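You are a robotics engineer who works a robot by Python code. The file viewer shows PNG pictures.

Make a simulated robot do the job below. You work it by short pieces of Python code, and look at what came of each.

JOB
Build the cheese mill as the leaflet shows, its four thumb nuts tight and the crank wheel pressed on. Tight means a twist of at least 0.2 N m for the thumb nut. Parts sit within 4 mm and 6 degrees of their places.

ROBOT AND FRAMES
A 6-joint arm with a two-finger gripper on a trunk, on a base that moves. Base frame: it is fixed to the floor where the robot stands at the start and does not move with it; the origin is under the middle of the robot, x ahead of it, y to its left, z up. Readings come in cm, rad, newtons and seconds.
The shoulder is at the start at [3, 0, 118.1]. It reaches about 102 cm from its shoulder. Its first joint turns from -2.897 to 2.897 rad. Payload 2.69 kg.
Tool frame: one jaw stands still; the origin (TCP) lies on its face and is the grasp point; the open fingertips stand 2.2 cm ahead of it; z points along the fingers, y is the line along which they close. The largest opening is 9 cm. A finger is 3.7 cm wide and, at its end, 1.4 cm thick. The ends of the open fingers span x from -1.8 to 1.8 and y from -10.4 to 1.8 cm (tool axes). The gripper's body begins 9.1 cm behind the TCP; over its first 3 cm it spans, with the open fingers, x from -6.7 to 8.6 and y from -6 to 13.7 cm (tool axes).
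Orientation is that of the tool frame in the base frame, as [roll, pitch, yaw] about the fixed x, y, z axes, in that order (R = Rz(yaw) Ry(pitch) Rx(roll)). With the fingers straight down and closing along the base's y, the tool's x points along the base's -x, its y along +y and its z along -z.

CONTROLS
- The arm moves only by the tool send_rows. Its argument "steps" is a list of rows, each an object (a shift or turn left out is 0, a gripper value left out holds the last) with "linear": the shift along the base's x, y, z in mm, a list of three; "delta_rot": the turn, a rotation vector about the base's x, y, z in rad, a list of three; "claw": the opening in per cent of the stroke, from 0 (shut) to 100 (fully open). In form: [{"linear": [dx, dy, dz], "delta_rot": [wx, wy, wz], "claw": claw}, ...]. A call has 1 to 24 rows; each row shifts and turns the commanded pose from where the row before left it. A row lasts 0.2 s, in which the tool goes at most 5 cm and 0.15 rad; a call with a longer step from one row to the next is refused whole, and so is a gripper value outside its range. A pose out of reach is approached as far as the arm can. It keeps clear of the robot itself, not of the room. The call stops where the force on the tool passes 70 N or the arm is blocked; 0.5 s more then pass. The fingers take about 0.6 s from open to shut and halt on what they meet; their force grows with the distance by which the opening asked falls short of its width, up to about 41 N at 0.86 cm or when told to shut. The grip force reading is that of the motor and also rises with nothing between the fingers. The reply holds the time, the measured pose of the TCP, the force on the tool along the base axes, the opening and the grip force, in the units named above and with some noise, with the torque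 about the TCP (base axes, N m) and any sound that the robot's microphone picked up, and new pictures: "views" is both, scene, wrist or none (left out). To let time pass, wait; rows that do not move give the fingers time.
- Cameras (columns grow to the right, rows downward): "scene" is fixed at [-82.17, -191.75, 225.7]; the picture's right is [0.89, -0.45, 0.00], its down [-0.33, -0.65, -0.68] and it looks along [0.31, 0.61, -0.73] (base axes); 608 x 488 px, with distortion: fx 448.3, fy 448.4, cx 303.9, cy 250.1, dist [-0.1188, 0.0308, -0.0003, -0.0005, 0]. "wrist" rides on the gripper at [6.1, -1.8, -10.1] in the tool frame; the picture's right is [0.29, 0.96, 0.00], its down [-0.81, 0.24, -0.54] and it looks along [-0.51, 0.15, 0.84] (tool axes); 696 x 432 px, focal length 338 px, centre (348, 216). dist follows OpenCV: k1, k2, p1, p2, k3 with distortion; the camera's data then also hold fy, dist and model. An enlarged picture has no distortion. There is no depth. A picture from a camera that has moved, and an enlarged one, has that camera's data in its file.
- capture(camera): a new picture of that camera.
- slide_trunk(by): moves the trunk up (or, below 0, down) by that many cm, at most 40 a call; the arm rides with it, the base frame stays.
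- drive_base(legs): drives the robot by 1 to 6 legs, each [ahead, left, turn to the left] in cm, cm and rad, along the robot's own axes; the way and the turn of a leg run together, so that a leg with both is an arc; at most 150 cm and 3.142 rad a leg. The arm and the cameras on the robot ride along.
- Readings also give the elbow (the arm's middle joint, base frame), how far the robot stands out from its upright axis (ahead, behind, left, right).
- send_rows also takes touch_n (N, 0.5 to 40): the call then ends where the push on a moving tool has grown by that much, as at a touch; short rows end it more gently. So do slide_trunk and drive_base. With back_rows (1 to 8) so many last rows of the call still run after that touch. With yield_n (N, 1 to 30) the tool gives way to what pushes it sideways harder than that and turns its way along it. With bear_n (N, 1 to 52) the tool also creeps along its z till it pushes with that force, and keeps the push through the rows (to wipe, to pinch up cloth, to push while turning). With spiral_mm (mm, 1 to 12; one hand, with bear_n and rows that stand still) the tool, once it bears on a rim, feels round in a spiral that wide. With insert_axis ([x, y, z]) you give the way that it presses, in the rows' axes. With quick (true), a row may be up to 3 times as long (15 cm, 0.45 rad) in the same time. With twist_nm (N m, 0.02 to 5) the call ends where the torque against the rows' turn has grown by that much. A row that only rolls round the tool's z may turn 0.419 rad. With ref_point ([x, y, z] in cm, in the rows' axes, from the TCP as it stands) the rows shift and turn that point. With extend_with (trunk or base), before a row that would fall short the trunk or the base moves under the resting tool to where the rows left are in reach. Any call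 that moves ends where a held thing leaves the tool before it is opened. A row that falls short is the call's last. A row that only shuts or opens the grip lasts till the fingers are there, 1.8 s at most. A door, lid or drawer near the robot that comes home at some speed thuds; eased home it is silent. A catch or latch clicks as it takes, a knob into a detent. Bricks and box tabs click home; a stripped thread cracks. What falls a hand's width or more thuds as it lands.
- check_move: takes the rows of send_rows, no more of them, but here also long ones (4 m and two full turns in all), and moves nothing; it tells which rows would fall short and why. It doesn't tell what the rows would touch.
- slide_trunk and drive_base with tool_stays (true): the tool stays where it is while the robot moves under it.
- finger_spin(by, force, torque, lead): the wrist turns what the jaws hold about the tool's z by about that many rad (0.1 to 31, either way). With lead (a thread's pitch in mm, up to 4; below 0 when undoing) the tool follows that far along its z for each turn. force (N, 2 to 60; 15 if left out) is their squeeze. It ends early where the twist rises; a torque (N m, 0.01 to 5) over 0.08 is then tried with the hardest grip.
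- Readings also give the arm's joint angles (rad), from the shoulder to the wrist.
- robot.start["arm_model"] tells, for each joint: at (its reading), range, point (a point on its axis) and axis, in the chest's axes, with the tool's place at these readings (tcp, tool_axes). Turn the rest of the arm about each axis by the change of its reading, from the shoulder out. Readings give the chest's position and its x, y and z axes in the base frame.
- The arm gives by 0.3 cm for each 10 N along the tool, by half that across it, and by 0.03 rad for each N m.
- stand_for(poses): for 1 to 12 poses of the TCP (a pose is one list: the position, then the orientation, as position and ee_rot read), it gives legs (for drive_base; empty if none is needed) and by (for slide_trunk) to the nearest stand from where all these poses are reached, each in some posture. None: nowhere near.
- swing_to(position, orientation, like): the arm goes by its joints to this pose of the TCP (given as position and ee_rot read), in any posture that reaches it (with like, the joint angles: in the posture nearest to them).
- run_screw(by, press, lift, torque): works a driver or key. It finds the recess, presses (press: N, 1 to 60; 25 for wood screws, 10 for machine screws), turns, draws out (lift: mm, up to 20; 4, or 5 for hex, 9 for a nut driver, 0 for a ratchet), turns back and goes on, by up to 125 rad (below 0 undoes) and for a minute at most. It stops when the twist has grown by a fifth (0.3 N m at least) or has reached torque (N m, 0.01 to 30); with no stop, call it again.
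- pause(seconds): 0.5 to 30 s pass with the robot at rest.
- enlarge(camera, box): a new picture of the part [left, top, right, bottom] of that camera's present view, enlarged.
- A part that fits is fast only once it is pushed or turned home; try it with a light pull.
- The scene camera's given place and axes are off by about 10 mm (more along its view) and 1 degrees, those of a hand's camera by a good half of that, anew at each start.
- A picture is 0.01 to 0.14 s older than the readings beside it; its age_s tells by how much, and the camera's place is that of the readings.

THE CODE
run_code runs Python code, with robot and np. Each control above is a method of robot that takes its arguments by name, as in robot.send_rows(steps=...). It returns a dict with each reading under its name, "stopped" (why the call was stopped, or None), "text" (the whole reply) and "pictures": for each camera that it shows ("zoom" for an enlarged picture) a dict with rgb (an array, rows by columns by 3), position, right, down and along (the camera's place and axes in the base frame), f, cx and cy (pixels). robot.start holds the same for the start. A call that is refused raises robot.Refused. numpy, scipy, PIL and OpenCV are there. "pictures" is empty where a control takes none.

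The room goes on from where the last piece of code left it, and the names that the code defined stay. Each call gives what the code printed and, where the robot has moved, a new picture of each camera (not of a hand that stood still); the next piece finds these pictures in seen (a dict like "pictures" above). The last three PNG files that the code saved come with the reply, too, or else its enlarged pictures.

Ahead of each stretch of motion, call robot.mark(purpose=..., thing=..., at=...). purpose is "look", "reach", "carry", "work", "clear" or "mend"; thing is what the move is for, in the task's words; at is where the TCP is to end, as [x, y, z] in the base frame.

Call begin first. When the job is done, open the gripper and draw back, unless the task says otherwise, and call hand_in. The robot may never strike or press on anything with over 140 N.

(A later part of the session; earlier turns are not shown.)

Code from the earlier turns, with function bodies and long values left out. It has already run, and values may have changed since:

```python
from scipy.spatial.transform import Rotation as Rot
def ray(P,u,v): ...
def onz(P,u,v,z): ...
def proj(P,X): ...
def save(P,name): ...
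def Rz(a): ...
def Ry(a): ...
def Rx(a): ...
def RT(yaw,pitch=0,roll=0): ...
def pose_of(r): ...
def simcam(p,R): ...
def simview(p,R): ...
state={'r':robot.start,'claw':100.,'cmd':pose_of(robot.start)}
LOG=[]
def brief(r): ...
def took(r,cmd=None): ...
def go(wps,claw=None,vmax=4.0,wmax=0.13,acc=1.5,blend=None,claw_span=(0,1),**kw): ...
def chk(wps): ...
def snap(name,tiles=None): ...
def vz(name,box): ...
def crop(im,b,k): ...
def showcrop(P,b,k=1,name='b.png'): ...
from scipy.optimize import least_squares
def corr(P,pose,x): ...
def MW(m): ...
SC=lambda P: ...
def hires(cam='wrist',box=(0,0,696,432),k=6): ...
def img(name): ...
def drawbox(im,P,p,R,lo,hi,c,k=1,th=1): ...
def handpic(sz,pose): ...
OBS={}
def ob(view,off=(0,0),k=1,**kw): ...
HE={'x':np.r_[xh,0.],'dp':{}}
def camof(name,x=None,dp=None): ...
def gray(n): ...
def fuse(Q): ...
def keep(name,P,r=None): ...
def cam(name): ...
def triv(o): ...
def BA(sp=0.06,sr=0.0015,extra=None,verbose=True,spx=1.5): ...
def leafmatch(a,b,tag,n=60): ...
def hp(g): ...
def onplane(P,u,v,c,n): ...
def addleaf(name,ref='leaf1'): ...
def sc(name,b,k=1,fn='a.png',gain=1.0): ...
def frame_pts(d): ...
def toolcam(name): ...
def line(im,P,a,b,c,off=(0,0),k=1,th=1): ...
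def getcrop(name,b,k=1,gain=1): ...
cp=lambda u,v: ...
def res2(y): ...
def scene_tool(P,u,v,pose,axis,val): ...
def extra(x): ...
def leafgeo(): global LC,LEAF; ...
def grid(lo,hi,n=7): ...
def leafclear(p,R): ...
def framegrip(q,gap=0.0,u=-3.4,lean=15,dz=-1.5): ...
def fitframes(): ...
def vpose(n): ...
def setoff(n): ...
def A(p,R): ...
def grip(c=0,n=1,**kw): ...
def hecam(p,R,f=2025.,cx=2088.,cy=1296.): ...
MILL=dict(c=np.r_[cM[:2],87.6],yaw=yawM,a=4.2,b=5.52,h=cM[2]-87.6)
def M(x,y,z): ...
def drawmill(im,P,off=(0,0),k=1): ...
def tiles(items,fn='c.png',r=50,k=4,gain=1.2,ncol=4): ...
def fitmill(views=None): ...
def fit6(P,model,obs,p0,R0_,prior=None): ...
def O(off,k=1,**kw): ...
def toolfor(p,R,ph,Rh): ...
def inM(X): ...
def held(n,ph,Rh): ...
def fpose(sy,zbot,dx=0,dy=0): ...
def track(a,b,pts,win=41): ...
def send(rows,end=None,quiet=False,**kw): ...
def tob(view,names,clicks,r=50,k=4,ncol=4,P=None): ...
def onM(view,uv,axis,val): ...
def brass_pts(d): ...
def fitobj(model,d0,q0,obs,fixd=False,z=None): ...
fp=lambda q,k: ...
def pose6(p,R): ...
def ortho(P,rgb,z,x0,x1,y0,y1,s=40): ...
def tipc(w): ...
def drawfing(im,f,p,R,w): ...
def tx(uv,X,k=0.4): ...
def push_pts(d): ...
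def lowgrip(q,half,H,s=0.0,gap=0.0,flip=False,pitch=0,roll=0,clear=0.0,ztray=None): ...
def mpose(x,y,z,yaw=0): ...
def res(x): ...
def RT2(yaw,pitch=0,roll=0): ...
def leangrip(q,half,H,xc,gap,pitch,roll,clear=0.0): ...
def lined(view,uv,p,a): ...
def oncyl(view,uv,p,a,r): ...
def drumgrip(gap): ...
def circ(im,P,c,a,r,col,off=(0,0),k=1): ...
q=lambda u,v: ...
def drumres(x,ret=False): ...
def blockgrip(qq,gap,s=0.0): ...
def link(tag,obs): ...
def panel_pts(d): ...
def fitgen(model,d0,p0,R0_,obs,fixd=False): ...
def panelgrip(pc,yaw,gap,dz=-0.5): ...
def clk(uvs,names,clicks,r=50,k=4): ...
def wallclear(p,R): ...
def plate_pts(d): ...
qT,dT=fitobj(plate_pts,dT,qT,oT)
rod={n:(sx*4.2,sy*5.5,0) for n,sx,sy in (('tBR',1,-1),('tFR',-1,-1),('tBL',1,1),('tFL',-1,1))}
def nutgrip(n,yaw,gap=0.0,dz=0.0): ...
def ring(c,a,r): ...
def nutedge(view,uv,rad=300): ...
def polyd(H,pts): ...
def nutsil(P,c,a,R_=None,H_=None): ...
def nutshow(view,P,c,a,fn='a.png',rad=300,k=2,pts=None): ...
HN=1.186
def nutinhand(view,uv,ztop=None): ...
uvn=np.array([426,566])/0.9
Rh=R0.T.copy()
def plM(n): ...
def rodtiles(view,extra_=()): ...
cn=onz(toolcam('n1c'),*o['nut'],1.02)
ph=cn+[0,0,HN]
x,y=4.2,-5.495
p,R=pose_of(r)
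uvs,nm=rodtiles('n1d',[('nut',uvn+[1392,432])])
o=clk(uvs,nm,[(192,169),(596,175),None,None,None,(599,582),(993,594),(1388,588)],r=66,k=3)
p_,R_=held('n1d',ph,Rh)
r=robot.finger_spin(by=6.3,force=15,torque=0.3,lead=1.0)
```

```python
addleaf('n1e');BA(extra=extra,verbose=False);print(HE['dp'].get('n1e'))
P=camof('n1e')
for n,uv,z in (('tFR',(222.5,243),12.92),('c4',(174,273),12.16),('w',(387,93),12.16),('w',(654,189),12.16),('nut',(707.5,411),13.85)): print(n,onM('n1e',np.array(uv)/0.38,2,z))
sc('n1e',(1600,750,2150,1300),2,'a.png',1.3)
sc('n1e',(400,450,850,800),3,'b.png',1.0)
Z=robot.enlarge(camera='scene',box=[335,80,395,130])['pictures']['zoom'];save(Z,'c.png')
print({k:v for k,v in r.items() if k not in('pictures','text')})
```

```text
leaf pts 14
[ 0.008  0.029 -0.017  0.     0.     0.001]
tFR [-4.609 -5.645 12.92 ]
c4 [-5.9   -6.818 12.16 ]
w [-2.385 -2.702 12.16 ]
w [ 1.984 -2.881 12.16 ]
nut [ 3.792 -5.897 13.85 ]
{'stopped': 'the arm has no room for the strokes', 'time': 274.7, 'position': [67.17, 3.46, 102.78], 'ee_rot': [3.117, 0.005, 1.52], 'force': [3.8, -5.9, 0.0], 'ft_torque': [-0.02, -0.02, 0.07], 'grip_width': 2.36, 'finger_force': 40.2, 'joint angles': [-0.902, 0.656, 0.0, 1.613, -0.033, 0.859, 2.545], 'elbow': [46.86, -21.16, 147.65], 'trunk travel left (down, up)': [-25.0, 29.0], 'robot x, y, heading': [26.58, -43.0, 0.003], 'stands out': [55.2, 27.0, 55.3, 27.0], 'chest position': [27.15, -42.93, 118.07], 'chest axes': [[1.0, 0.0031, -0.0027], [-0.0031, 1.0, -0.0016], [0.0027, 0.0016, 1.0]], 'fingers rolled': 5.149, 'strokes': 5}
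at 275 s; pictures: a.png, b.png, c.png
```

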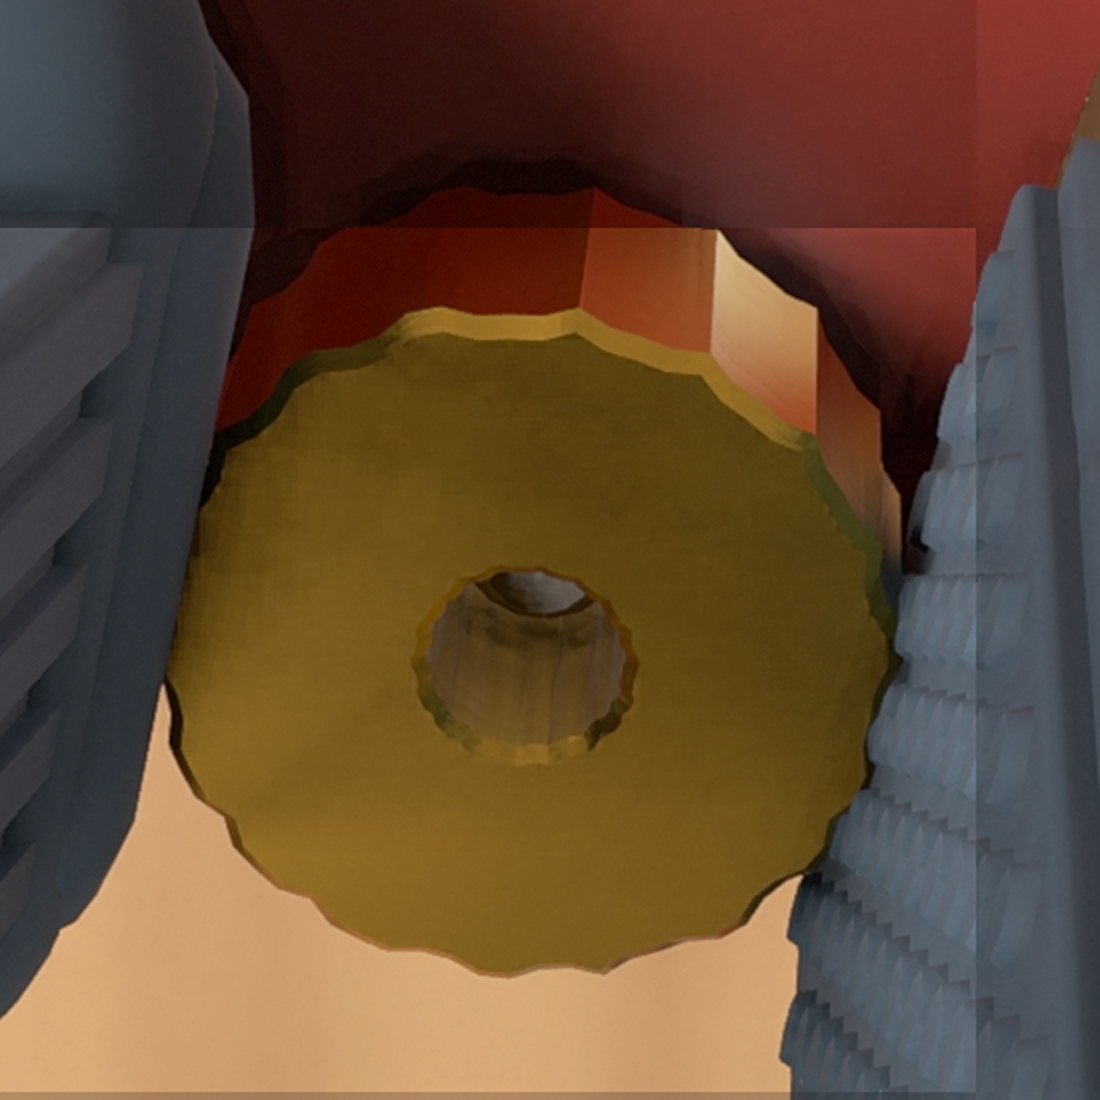

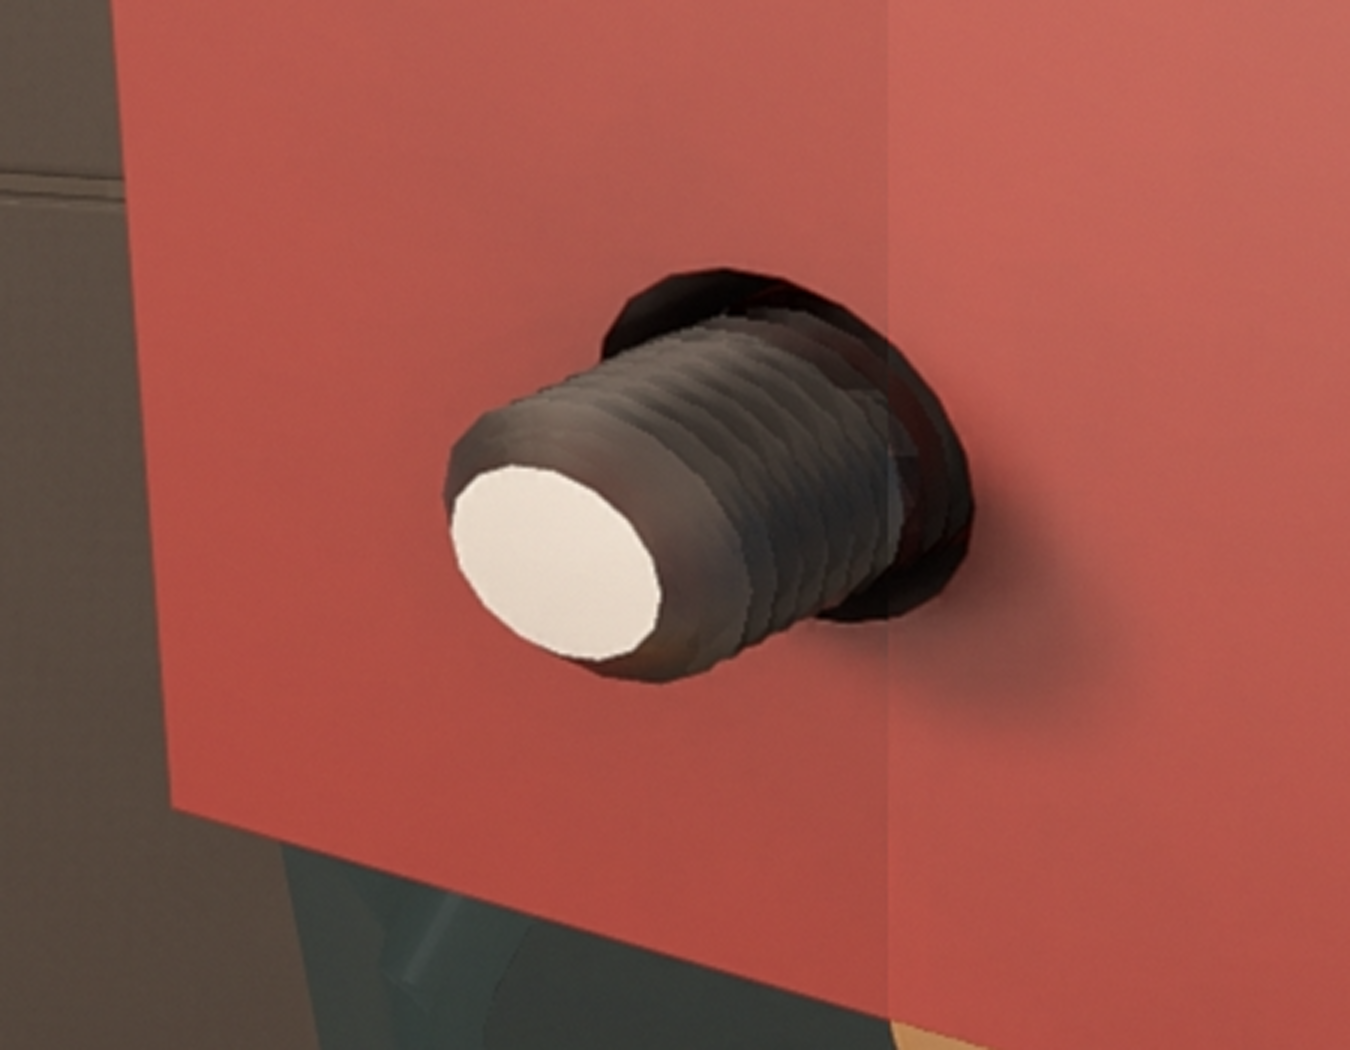

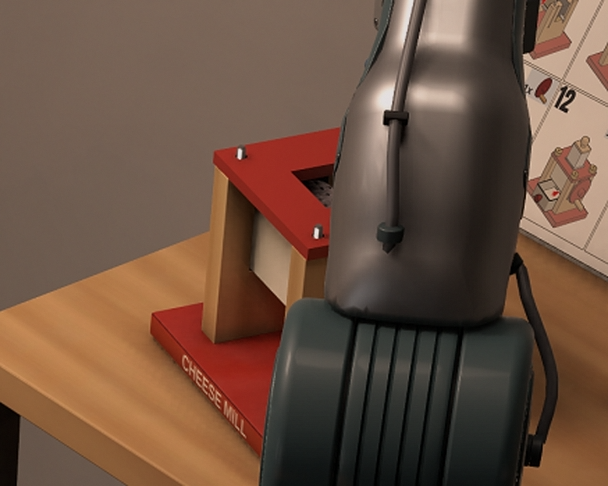

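```python
MILL0=dict(MILL)
# plate features in the mill frame, from the views before the shift
pc=np.array([-0.015,0.07]);
MP={n:np.array([v[0],v[1],12.92]) for n,v in rod.items()}
for n in ('c1','c2','c3','c4','w1','w2','w3','w4'): MP[n]=np.r_[pc,11.40]+Rz(90.1)@plate_pts(dT)[n]
def millfit(view,obs,upd=True):
    HE['dp'][view]=np.zeros(6);c0=MILL['c'].copy();y0=MILL['yaw']
    def res(x):
        P=camof(view,dp=np.r_[0,0,x[3],x[4],x[5],0]);R=Rz(y0+x[2]);c=c0+[x[0],x[1],0]
        return np.r_[np.concatenate([(proj(P,c+R@MP[n])[0]-uv)/(1.2 if n[0]=='t' else 2.0) for n,uv in obs.items()]),x[3]/0.08,x[4]/0.002,x[5]/0.002,x[2]/1.0]
    s=least_squares(res,np.zeros(6),loss='soft_l1',x_scale=[.1,.1,.5,.1,.002,.002]);x=s.x
    print('millfit',np.abs(s.fun[:-4]).max().round(1),x)
    if upd: HE['dp'][view]=np.r_[0,0,x[3],x[4],x[5],0];MILL['c']=c0+[x[0],x[1],0];MILL['yaw']=y0+x[2]
    print('mill moved',MILL['c']-MILL0['c'],MILL['yaw']-MILL0['yaw'])
def rodtiles(view,extra_=(),names=None):
    P=camof(view);items=[(n,M(*MP[n])) for n in (names or MP)]
    uv=[proj(P,X)[0] for n,X in items];ok=[i for i,u in enumerate(uv) if 0<u[0]<img(view).shape[1] and 0<u[1]<img(view).shape[0]]
    nm=[items[i][0] for i in ok];uv=[uv[i] for i in ok]
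    for n,u in extra_: nm.append(n);uv.append(np.array(u,float))
    tiles([(view,u) for u in uv],r=66,k=3,gain=1.3);print(nm);return uv,nm
o1e=dict(tFR=np.array([400+556/3,450+563/3]),c4=np.array([400+171/3,450+806/3]),w4=np.array([387,93])/0.38,w3=np.array([654,189])/0.38)
millfit('n1e',o1e)
uvs,nm=rodtiles('n1e',[('nut',(1863,1083))])
```

```text
millfit 4.8 [-0.071 -0.279 -2.63  -0.162  0.     0.   ]
mill moved [-0.071 -0.279  0.   ] -2.629960604750959
['tBR', 'tFR', 'c3', 'c4', 'w3', 'w4', 'nut']
at 275 s; pictures: c.png
```

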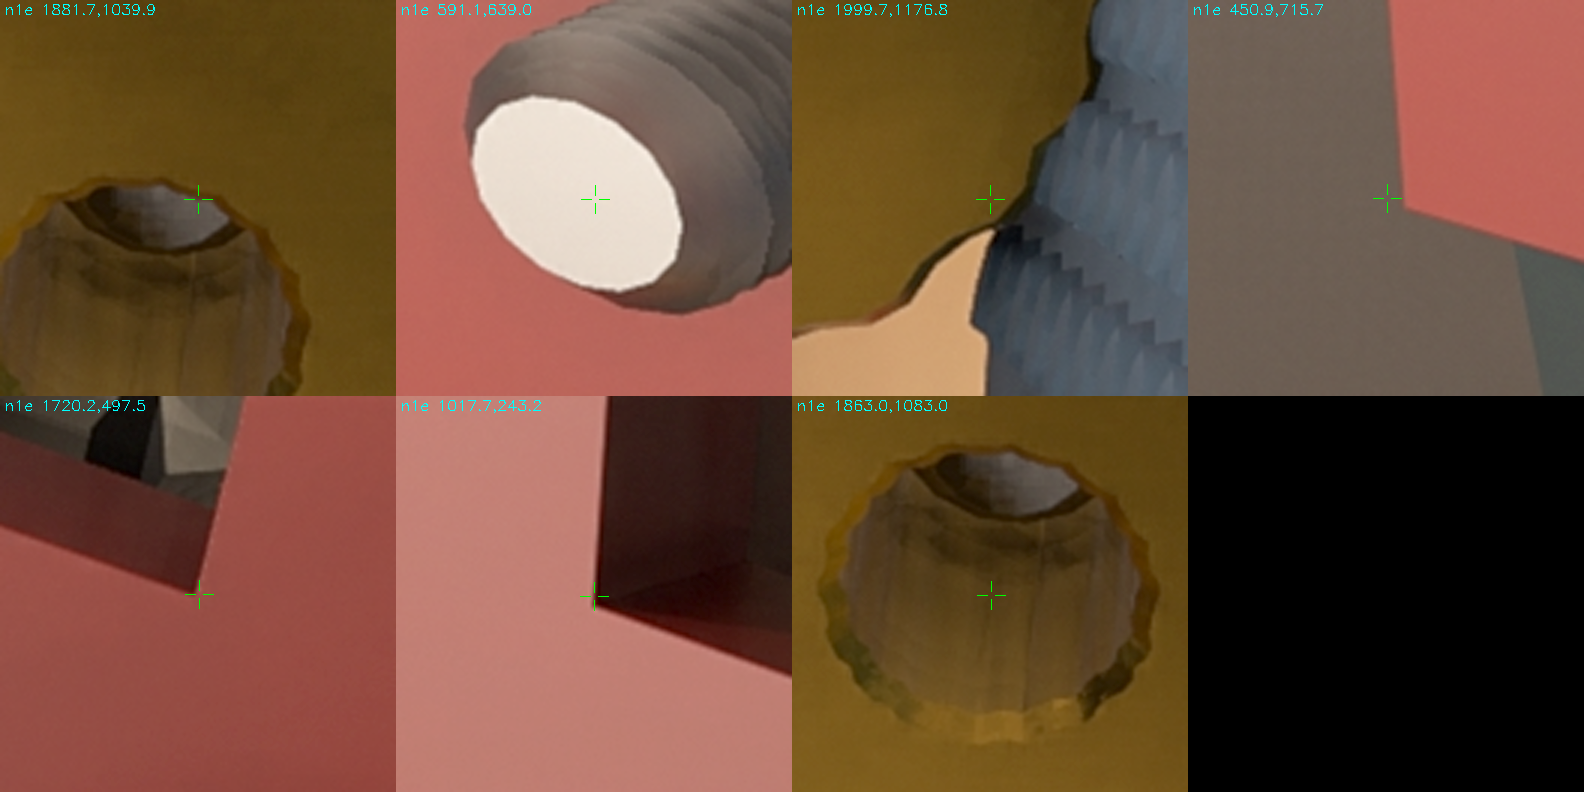

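```python
PLo=np.array([-0.015,0.07,0.1])
def setplate(o):
    for n in ('c1','c2','c3','c4','w1','w2','w3','w4'): MP[n]=np.r_[o[:2],11.40]+Rz(90+o[2])@plate_pts(dT)[n]
def millfit(view,obs,upd=True,sp=(0.06,0.06,0.4),p0=(0,0,0)):
    global PLo
    HE['dp'][view]=np.zeros(6);c0=MILL['c'].copy();y0=MILL['yaw']
    def res(x):
        P=camof(view,dp=np.r_[0,0,x[3],x[4],x[5],0]);R=Rz(y0+x[2]);c=c0+[x[0],x[1],0];setplate(x[6:9])
        return np.r_[np.concatenate([(proj(P,c+R@MP[n])[0]-uv)/1.5 for n,uv in obs.items()]),x[3]/0.08,x[4]/0.002,x[5]/0.002,x[2]/1.5,(x[6:9]-p0)/sp]
    s=least_squares(res,np.r_[np.zeros(6),PLo],loss='soft_l1',x_scale=[.1,.1,.5,.1,.002,.002,.1,.1,.5]);x=s.x
    print('millfit',np.abs(s.fun[:-7]).max().round(1),x)
    if upd: HE['dp'][view]=np.r_[0,0,x[3],x[4],x[5],0];MILL['c']=c0+[x[0],x[1],0];MILL['yaw']=y0+x[2];PLo=x[6:9]
    setplate(PLo)
    print('mill moved',MILL['c']-MILL0['c'],MILL['yaw']-MILL0['yaw'])
o=clk(uvs,nm,[None,(577,193),None,(1404,207),(195,594),(593,604),(989,594)],r=66,k=3)
o['tBR']=np.array([1874.3,1024.]);un=o.pop('nut')
millfit('n1e',o)
# nut top on the rod's axis
def nutz(view,uv,n):
    o_,d=ray(camof(view),*uv);a=M(*MP[n]);t=((a-o_)[:2]@d[:2])/(d[:2]@d[:2]);X=o_+t*d;p,R=vpose(view);print('nut top',inM(X),'in tool',R.T@(X-p));return R.T@(X-p)
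nutz('n1e',un,'tBR')
p,R=vpose('n1e');print(Rot.from_matrix(R@RT(-93).T).as_rotvec(degrees=True))
cn,E=nutinhand('n1e',un);print(cn)
nutshow('n1e',toolcam('n1e'),onz(toolcam('n1e'),*un,1.2),np.array([0,0,-1.]),'b.png',k=1.5)
```

```text
millfit 0.9 [-0.132  0.031  0.644 -0.086 -0.    -0.001  0.091  0.025 -0.347]
mill moved [-0.203 -0.248  0.   ] -1.9857234124404783
nut top [ 4.167 -5.505 13.825] in tool [-0.155 -1.175  1.067]
[-0.394 -1.419  0.224]
[-0.231 -1.171  1.214]
crop 1562 782 1.5
at 275 s; pictures: b.png
```

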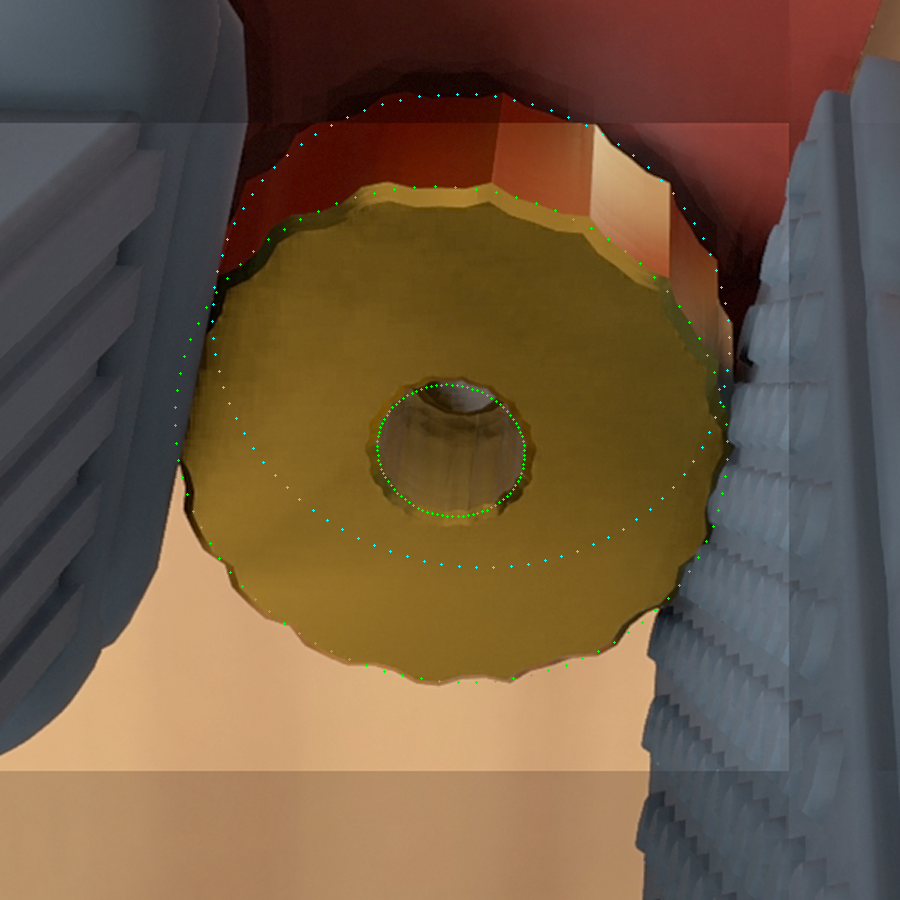

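```python
def yawof(R): return np.degrees(np.arctan2(-R[0,1],R[1,1]))
def raw(rows,**kw):
    r=robot.send_rows(steps=rows,**kw);took(r)
    for w in rows:
        if 'claw' in w: state['claw']=w['claw']
    brief(r);print('   q7',r['joint angles'][-1],{k:v for k,v in r.items() if k not in LOG[0] and k not in ('pictures','text','joint angles')});return r
fl_=lambda a:[float(x) for x in a]
def rollrows(tot,step):
    n=1
    while True:
        v=np.array([min(step,0.14*(i+0.8),0.14*(n-i-0.2)) for i in range(n)])
        if v.sum()>=abs(tot): break
        n+=1
    return [{'delta_rot':[0.,0.,float(a)]} for a in v*tot/v.sum()]
p,R=vpose('n1e');cn=np.array([-0.18,-1.175,1.12]);top=p+R@cn
ref=np.array([0,-1.62,2.2]);Rv=RT(yawof(R))
F=np.array(state['r']['force'])
tgt=np.r_[top[:2],M(0,0,12.38)[2]]+np.r_[F[:2]*0.015,0]
rows=[{'claw':36.5},{'linear':fl_((tgt-(p+R@ref))*10),'delta_rot':fl_(Rot.from_matrix(Rv@R.T).as_rotvec())}]+rollrows(5.2,0.33)
print(rows[1],len(rows))
robot.mark(purpose='mend',thing='thumb nut',at=fl_(np.r_[top[:2],102.3]))
try: r=raw(rows,ref_point=fl_(R@ref))
except robot.Refused as e: print(e)
keep('n1f',hires('wrist'));uvs,nm=rodtiles('n1f',[('nut',(1800,1070))])
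```

```text
{'linear': [4.658492691068261, -2.824280940241235, -3.005781321125909], 'delta_rot': [0.006825665286422544, 0.0247804866980585, 7.047346900180208e-05]} 20
row 4 steps farther than a row can; nothing moved
['tBR', 'tFR', 'c3', 'c4', 'w3', 'w4', 'nut']
at 275 s; pictures: scene, wrist, c.png
```

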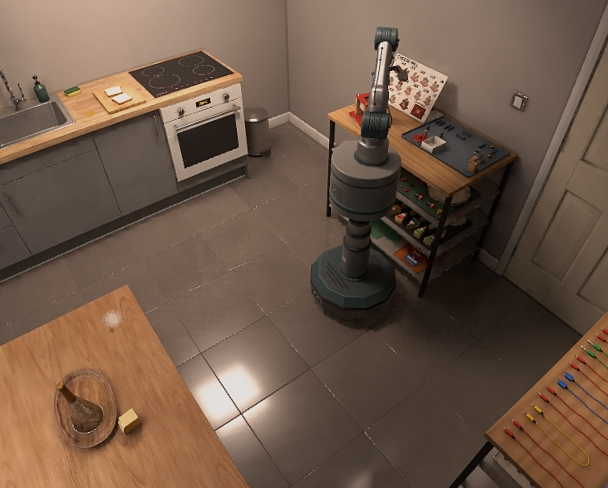

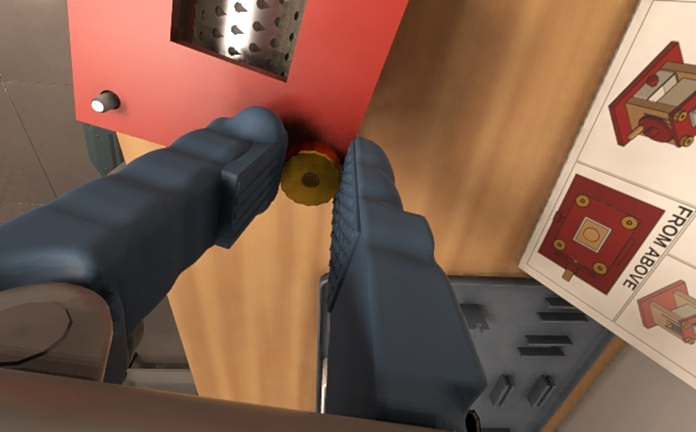

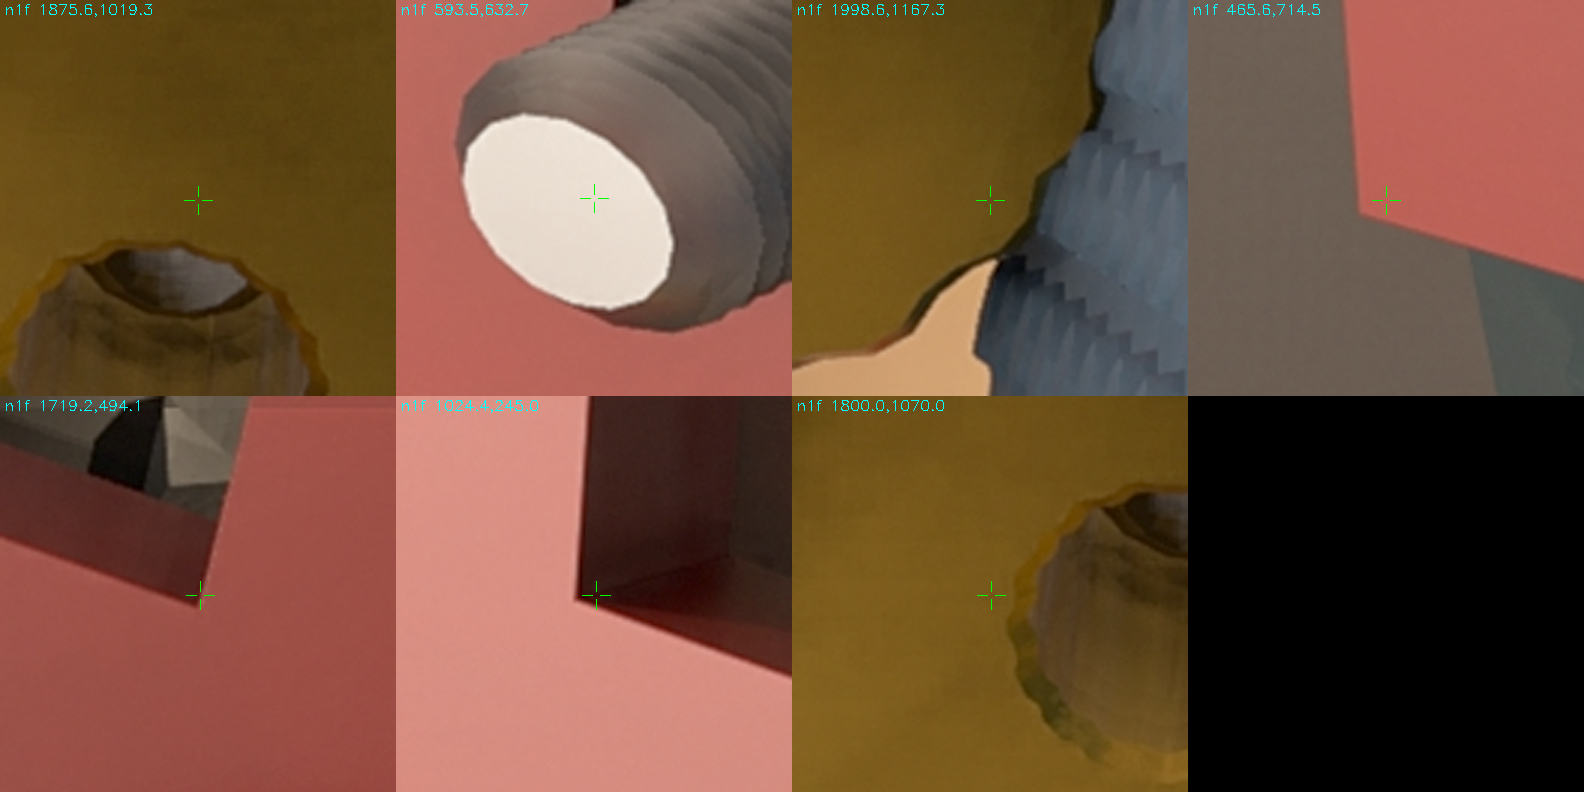

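```python
rows=rows[:2]+[{'linear':[0.,0.,0.]}]+rollrows(5.2,0.3)
print(len(rows))
r=raw(rows,ref_point=fl_(R@ref),quick=True)
keep('n1f',hires('wrist'));uvs,nm=rodtiles('n1f',[('nut',(1800,1070))])
```

```text
22
t 280.9 pos [66.63, 1.93, 102.45] rot [3.142, 0.001, 0.445] F [0.6, 0.2, -0.1] T [0.0, 0.03, 0.0] w 3.29 ff 0.1 STOP: None
   q7 -2.698 {}
['tBR', 'tFR', 'c3', 'c4', 'w1', 'w2', 'w3', 'w4', 'nut']
at 281 s; pictures: scene, wrist, c.png
```

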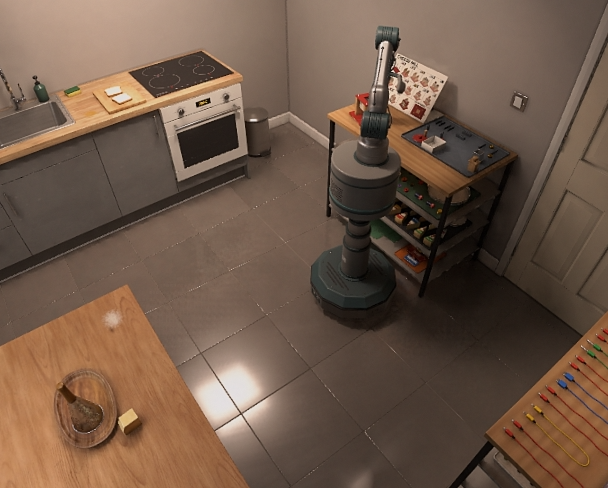

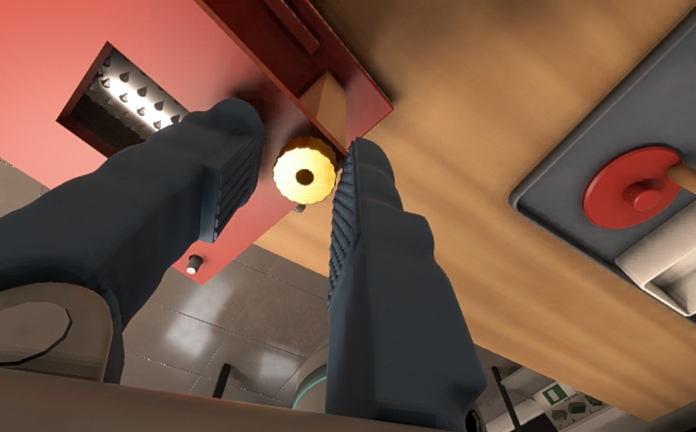

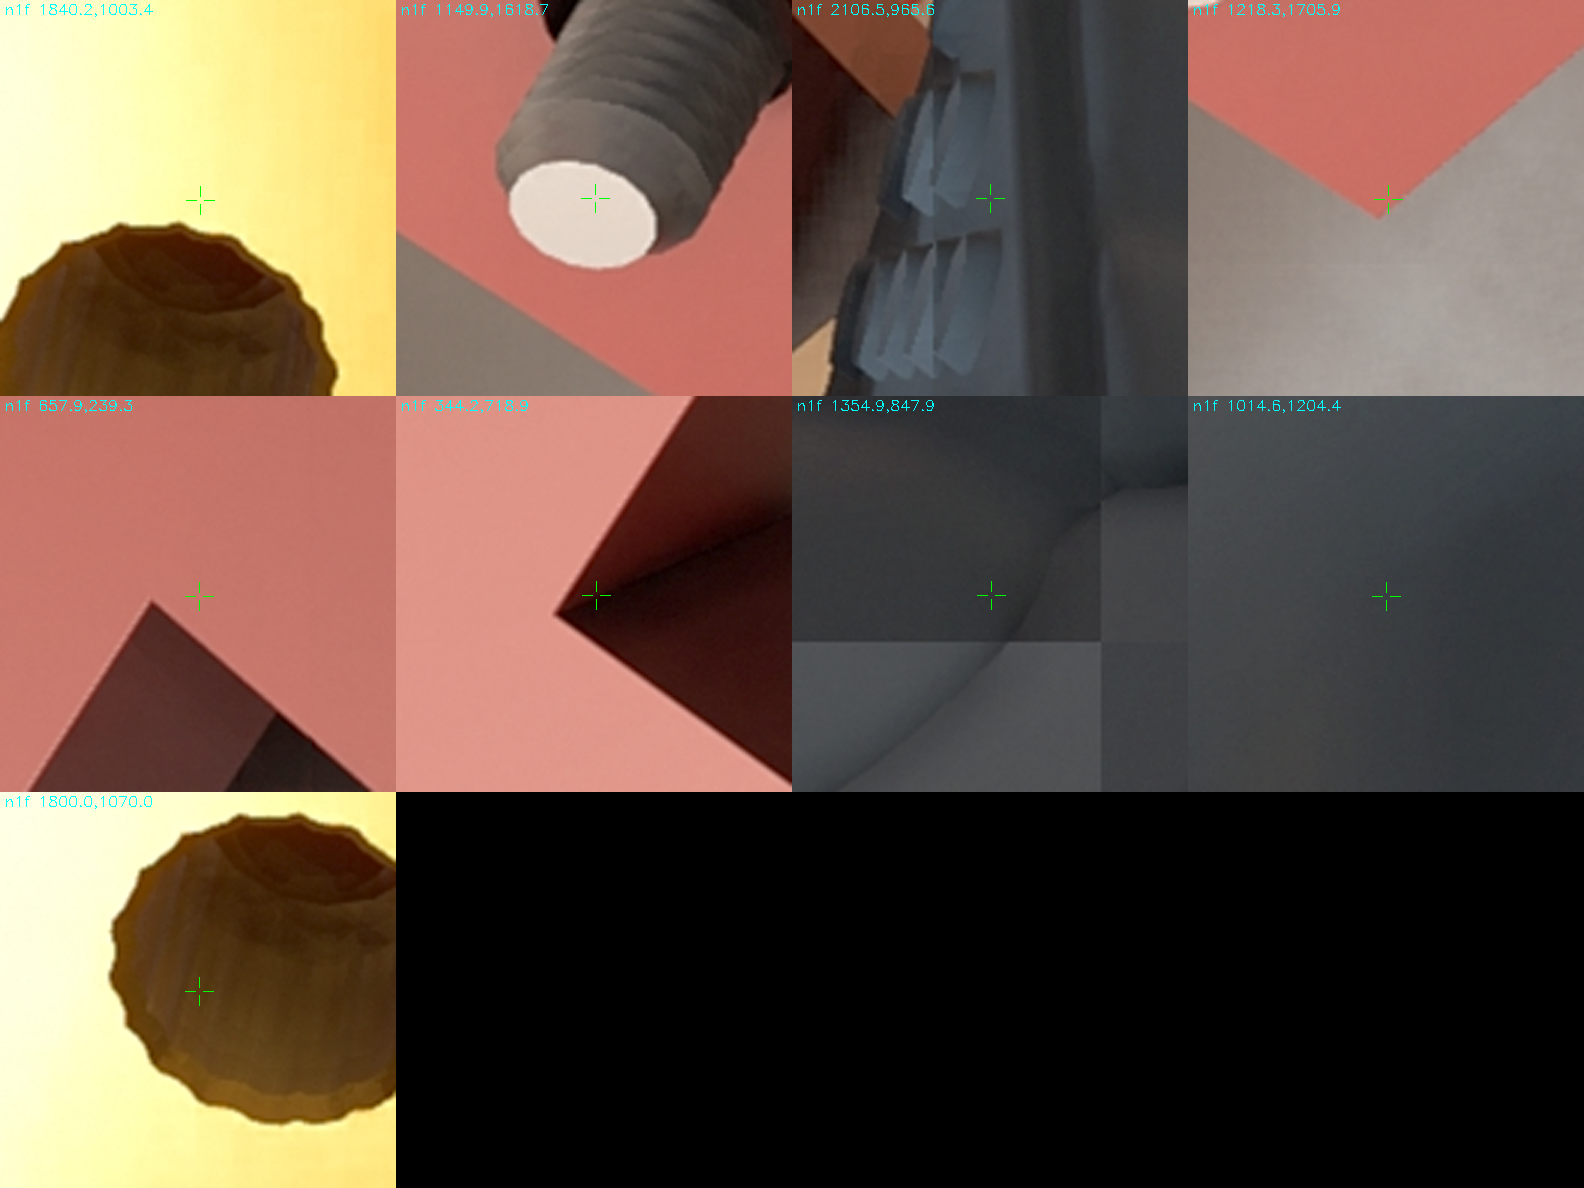

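```python
o=clk(uvs,nm,[None,(582,214),None,(1381,220),(151,600),(554,613),None,None,(284,969)],r=66,k=3);un=o.pop('nut')
ue=clk(uvs[-1:],['e'],[(325,903)],r=66,k=3)['e']
def ringdepth(view,un,ue,z0):
    T=toolcam(view);c=onz(T,*un,z0)
    from scipy.optimize import brentq
    f=lambda d:np.linalg.norm((onz(T,*ue,z0+d)-c)[:2])-0.3
    return brentq(f,0.5,1.8)
print('d',ringdepth('n1f',un,ue,0.8),ringdepth('n1e',np.array([1863,1082.5]),np.array([1873,1058]),1.15),ringdepth('n1d',np.array([1865,1058.3]),np.array([1876,1034.3]),1.05))
millfit('n1f',o,p0=PLo,sp=(0.04,0.04,0.3))
cn=nutz('n1f',un,'tBR')
c2,E=nutinhand('n1f',un);print(c2)
nutshow('n1f',toolcam('n1f'),cn,np.array([0,0,-1.]),'b.png',k=1.5)
```

```text
d 0.9564331055421903 0.9863251726718902 1.0005318586326704
millfit 0.3 [-0.005  0.031  0.254 -0.086 -0.    -0.     0.08   0.014 -0.349]
mill moved [-0.208 -0.218  0.   ] -1.732130652803117
nut top [ 4.223 -5.536 13.834] in tool [ 0.098 -1.43   0.738]
[ 0.077 -1.43   0.778]
crop 1528 762 1.5
at 281 s; pictures: b.png
```

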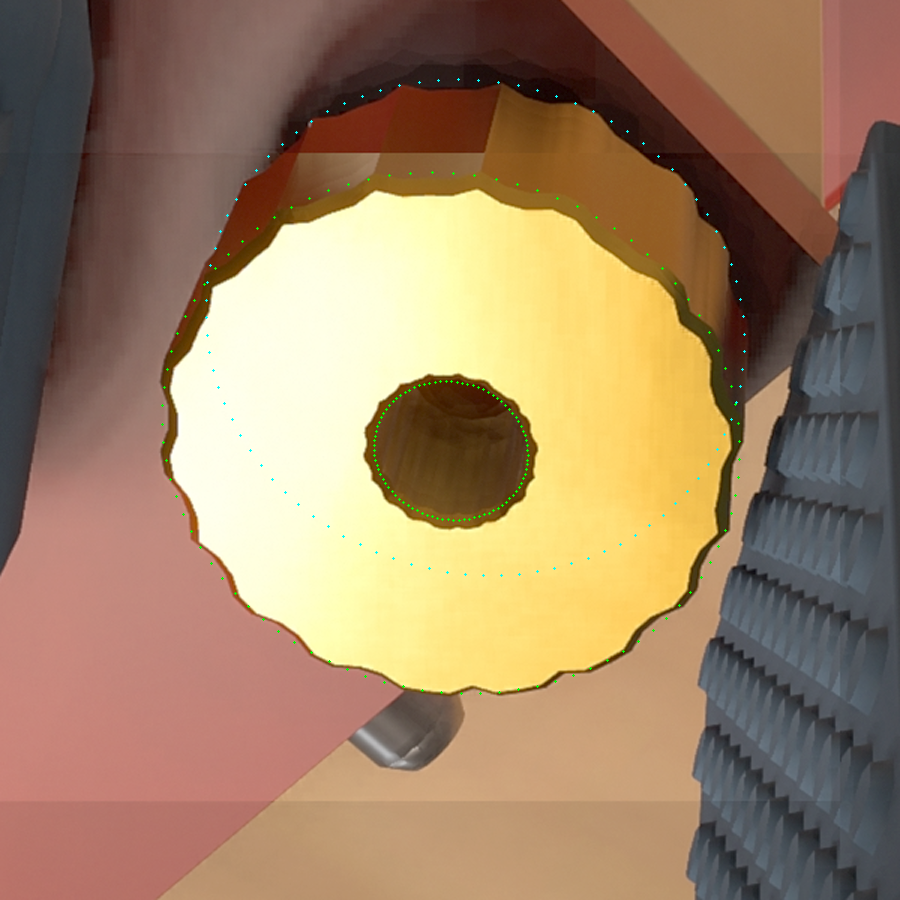

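```python
p,R=pose_of(state['r'])
robot.mark(purpose='work',thing='thumb nut',at=fl_(p-[0,0,0.1]))
r=raw([{'linear':fl_(R@[0.07,-0.2,0]*10)},{'claw':18.}])
p,R=pose_of(r)
rows=[{'delta_rot':[0.,0.,-0.148]} for i in range(24)]
try: r=raw(rows,ref_point=fl_(R@[0,-1.2,1.4]),bear_n=4,yield_n=2,twist_nm=0.3)
except robot.Refused as e: print(e)
print(r['text'])
keep('n1g',hires('wrist'));uvs,nm=rodtiles('n1g',[('nut',(1865,1070))])
```

```text
t 281.7 pos [66.78, 2.25, 102.25] rot [3.136, 0.001, 0.442] F [0.9, 1.5, -0.2] T [-0.16, -0.07, -0.02] w 2.39 ff 34.1 STOP: None
   q7 -2.69 {}
t 287.0 pos [65.83, 4.48, 102.24] rot [3.121, -0.011, -3.105] F [-6.4, 0.1, 4.6] T [-0.15, 0.1, -0.01] w 2.39 ff 34.2 STOP: None
   q7 0.859 {}
time: 287.0
position: [65.83, 4.48, 102.24]
ee_rot: [3.121, -0.011, -3.105]
force: [-6.4, 0.1, 4.6]
ft_torque: [-0.15, 0.1, -0.01]
grip_width: 2.39
finger_force: 34.2
joint angles: [-0.908, 0.663, 0.0, 1.616, 0.028, 0.85, 0.859]
elbow: [47.02, -20.73, 147.91]
joints allow a turn about the tool's z of: [2.094, -3.84]
trunk travel left (down, up): [-25.0, 29.0]
robot x, y, heading: [26.57, -42.99, 0.003]
stands out: [47.1, 27.0, 62.2, 27.0]
chest position: [26.83, -42.71, 118.15]
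chest axes: [[1.0, 0.0035, -0.0012], [-0.0035, 1.0, -0.0023], [0.0012, 0.0023, 1.0]]
['tBR', 'tBL', 'tFL', 'c1', 'c3', 'w1', 'w2', 'w3', 'w4', 'nut']
at 287 s; pictures: scene, wrist, c.png
```

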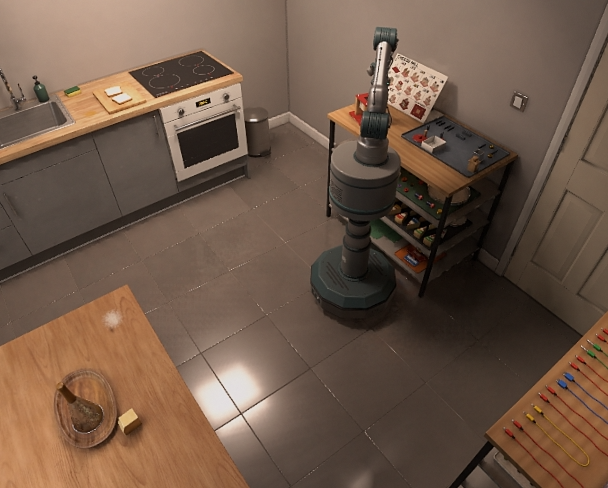

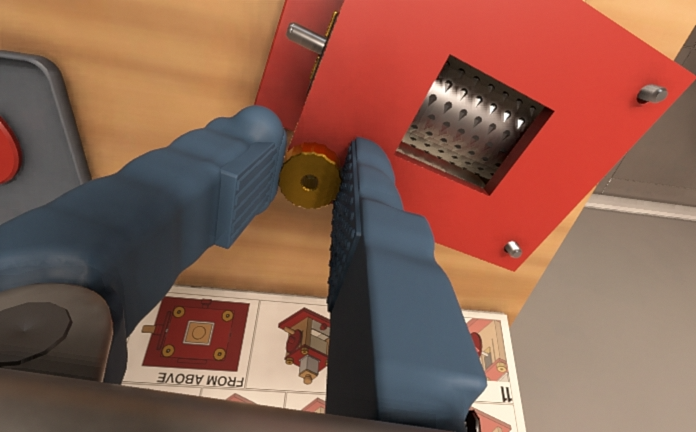

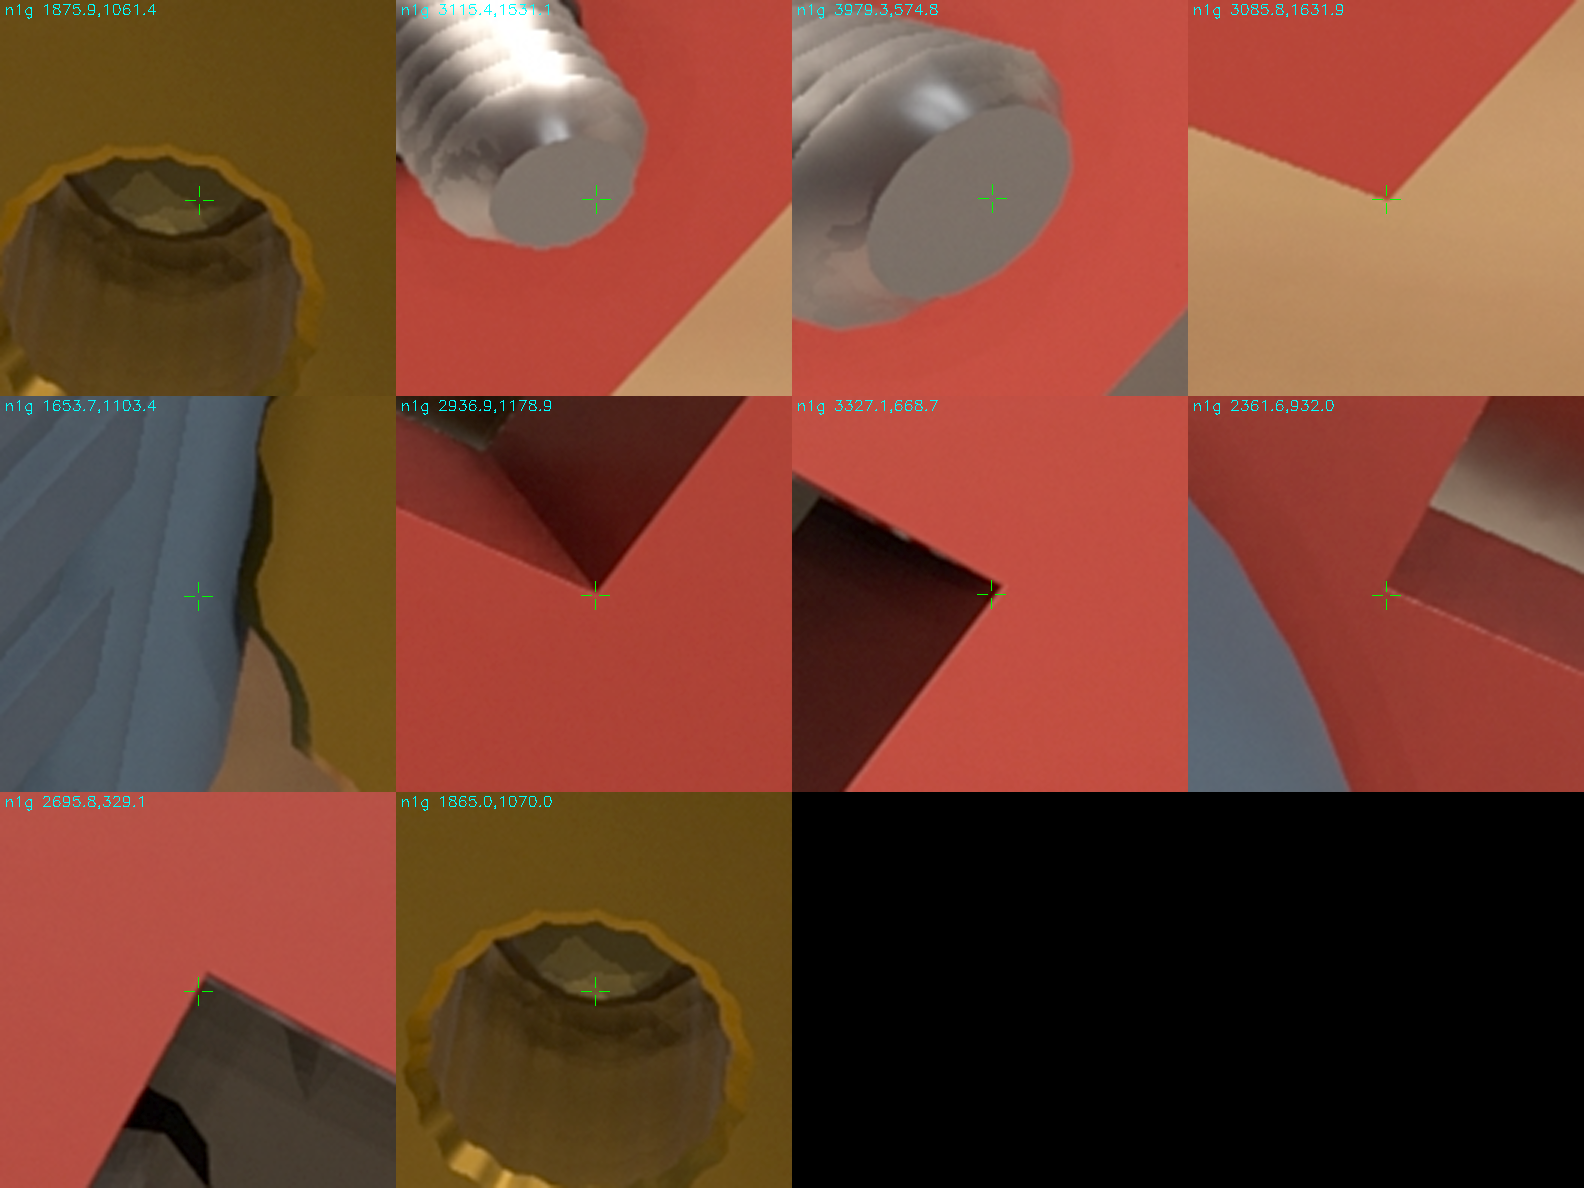

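```python
o=clk(uvs,nm,[None,(562,192),(970,202),(1388,199),None,(596,593),(1002,585),(1385,588),(206,972),(582,1052)],r=66,k=3);un=o.pop('nut')
ue=clk(uvs[-1:],['e'],[(612,1007)],r=66,k=3)['e']
RNs=1.242
millfit('n1g',o,p0=(0,0,0))
cn=nutz('n1g',un,'tBR')
c2,E=nutinhand('n1g',un);print(c2)
print('d',ringdepth('n1g',un,ue,cn[2]))
nutshow('n1g',toolcam('n1g'),cn,np.array([0,0,-1.]),'b.png',k=1.5)
p,R=vpose('n1g');print('down in tool',np.degrees(R.T@[0,0,-1]),'tip z',inM(p+R@[0,0,2.2]))
```

```text
millfit 1.7 [-0.017 -0.088 -0.355 -0.031  0.    -0.     0.06   0.088 -0.084]
mill moved [-0.225 -0.306  0.   ] -2.0873125720363808
nut top [ 4.194 -5.475 13.494] in tool [-0.16  -1.176  0.963]
[-0.079 -1.181  0.808]
d 0.8224058880624457
crop 1560 790 1.5
down in tool [-0.592 -1.227 57.28 ] tip z [ 3.847 -4.31  12.284]
at 287 s; pictures: b.png
```

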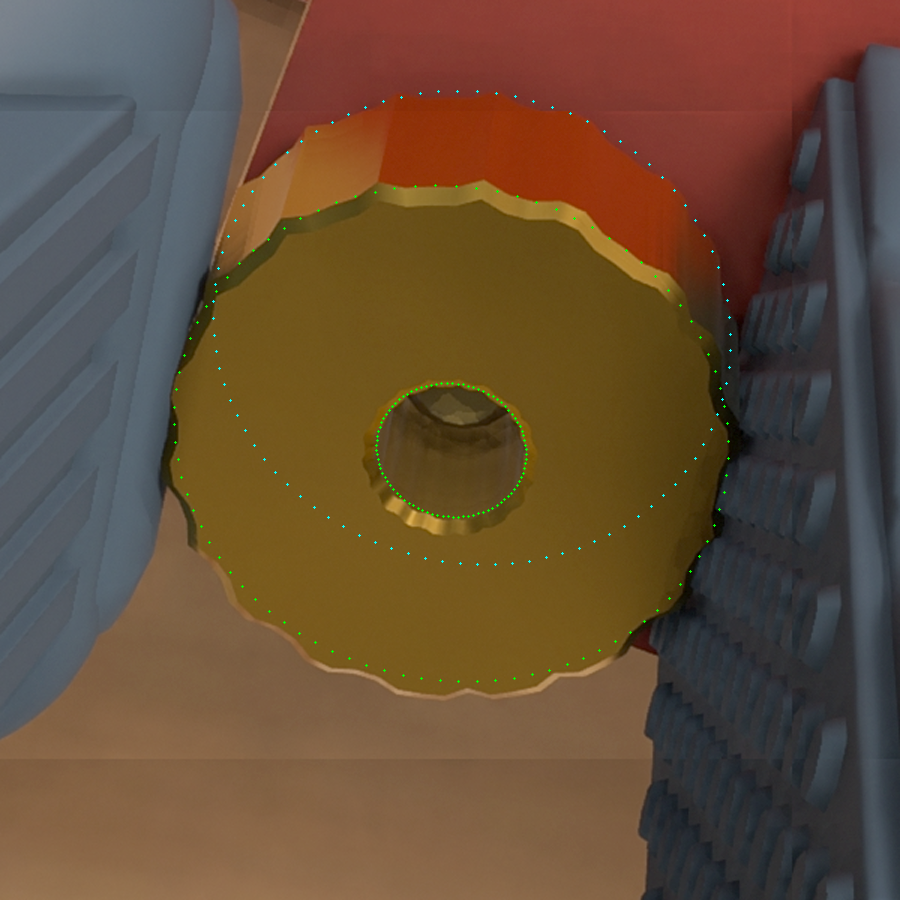

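```python
p,R=pose_of(state['r']);F=np.array(state['r']['force'])
n=13;rows=[{'delta_rot':[0.,0.,-0.148]} for i in range(n)]
rows[0]['linear']=fl_(np.r_[F[:2]*0.15,0])
r=raw(rows,ref_point=fl_(R@[-0.1,-1.18,1.4]),yield_n=1.5,twist_nm=0.3)
keep('n1h',hires('wrist'));uvs,nm=rodtiles('n1h',[('nut',(1862,1090))])
p,R=pose_of(r);print('down in tool',np.degrees(R.T@[0,0,-1]))
```

```text
t 290.1 pos [67.06, 2.89, 102.45] rot [3.1, -0.019, 1.247] F [1.6, 0.2, -1.1] T [-0.02, -0.02, 0.03] w 2.39 ff 34.2 STOP: None
   q7 2.827 {}
['tBR', 'tFR', 'c3', 'c4', 'w3', 'w4', 'nut']
down in tool [-1.089 -2.382 57.236]
at 290 s; pictures: scene, wrist, c.png
```

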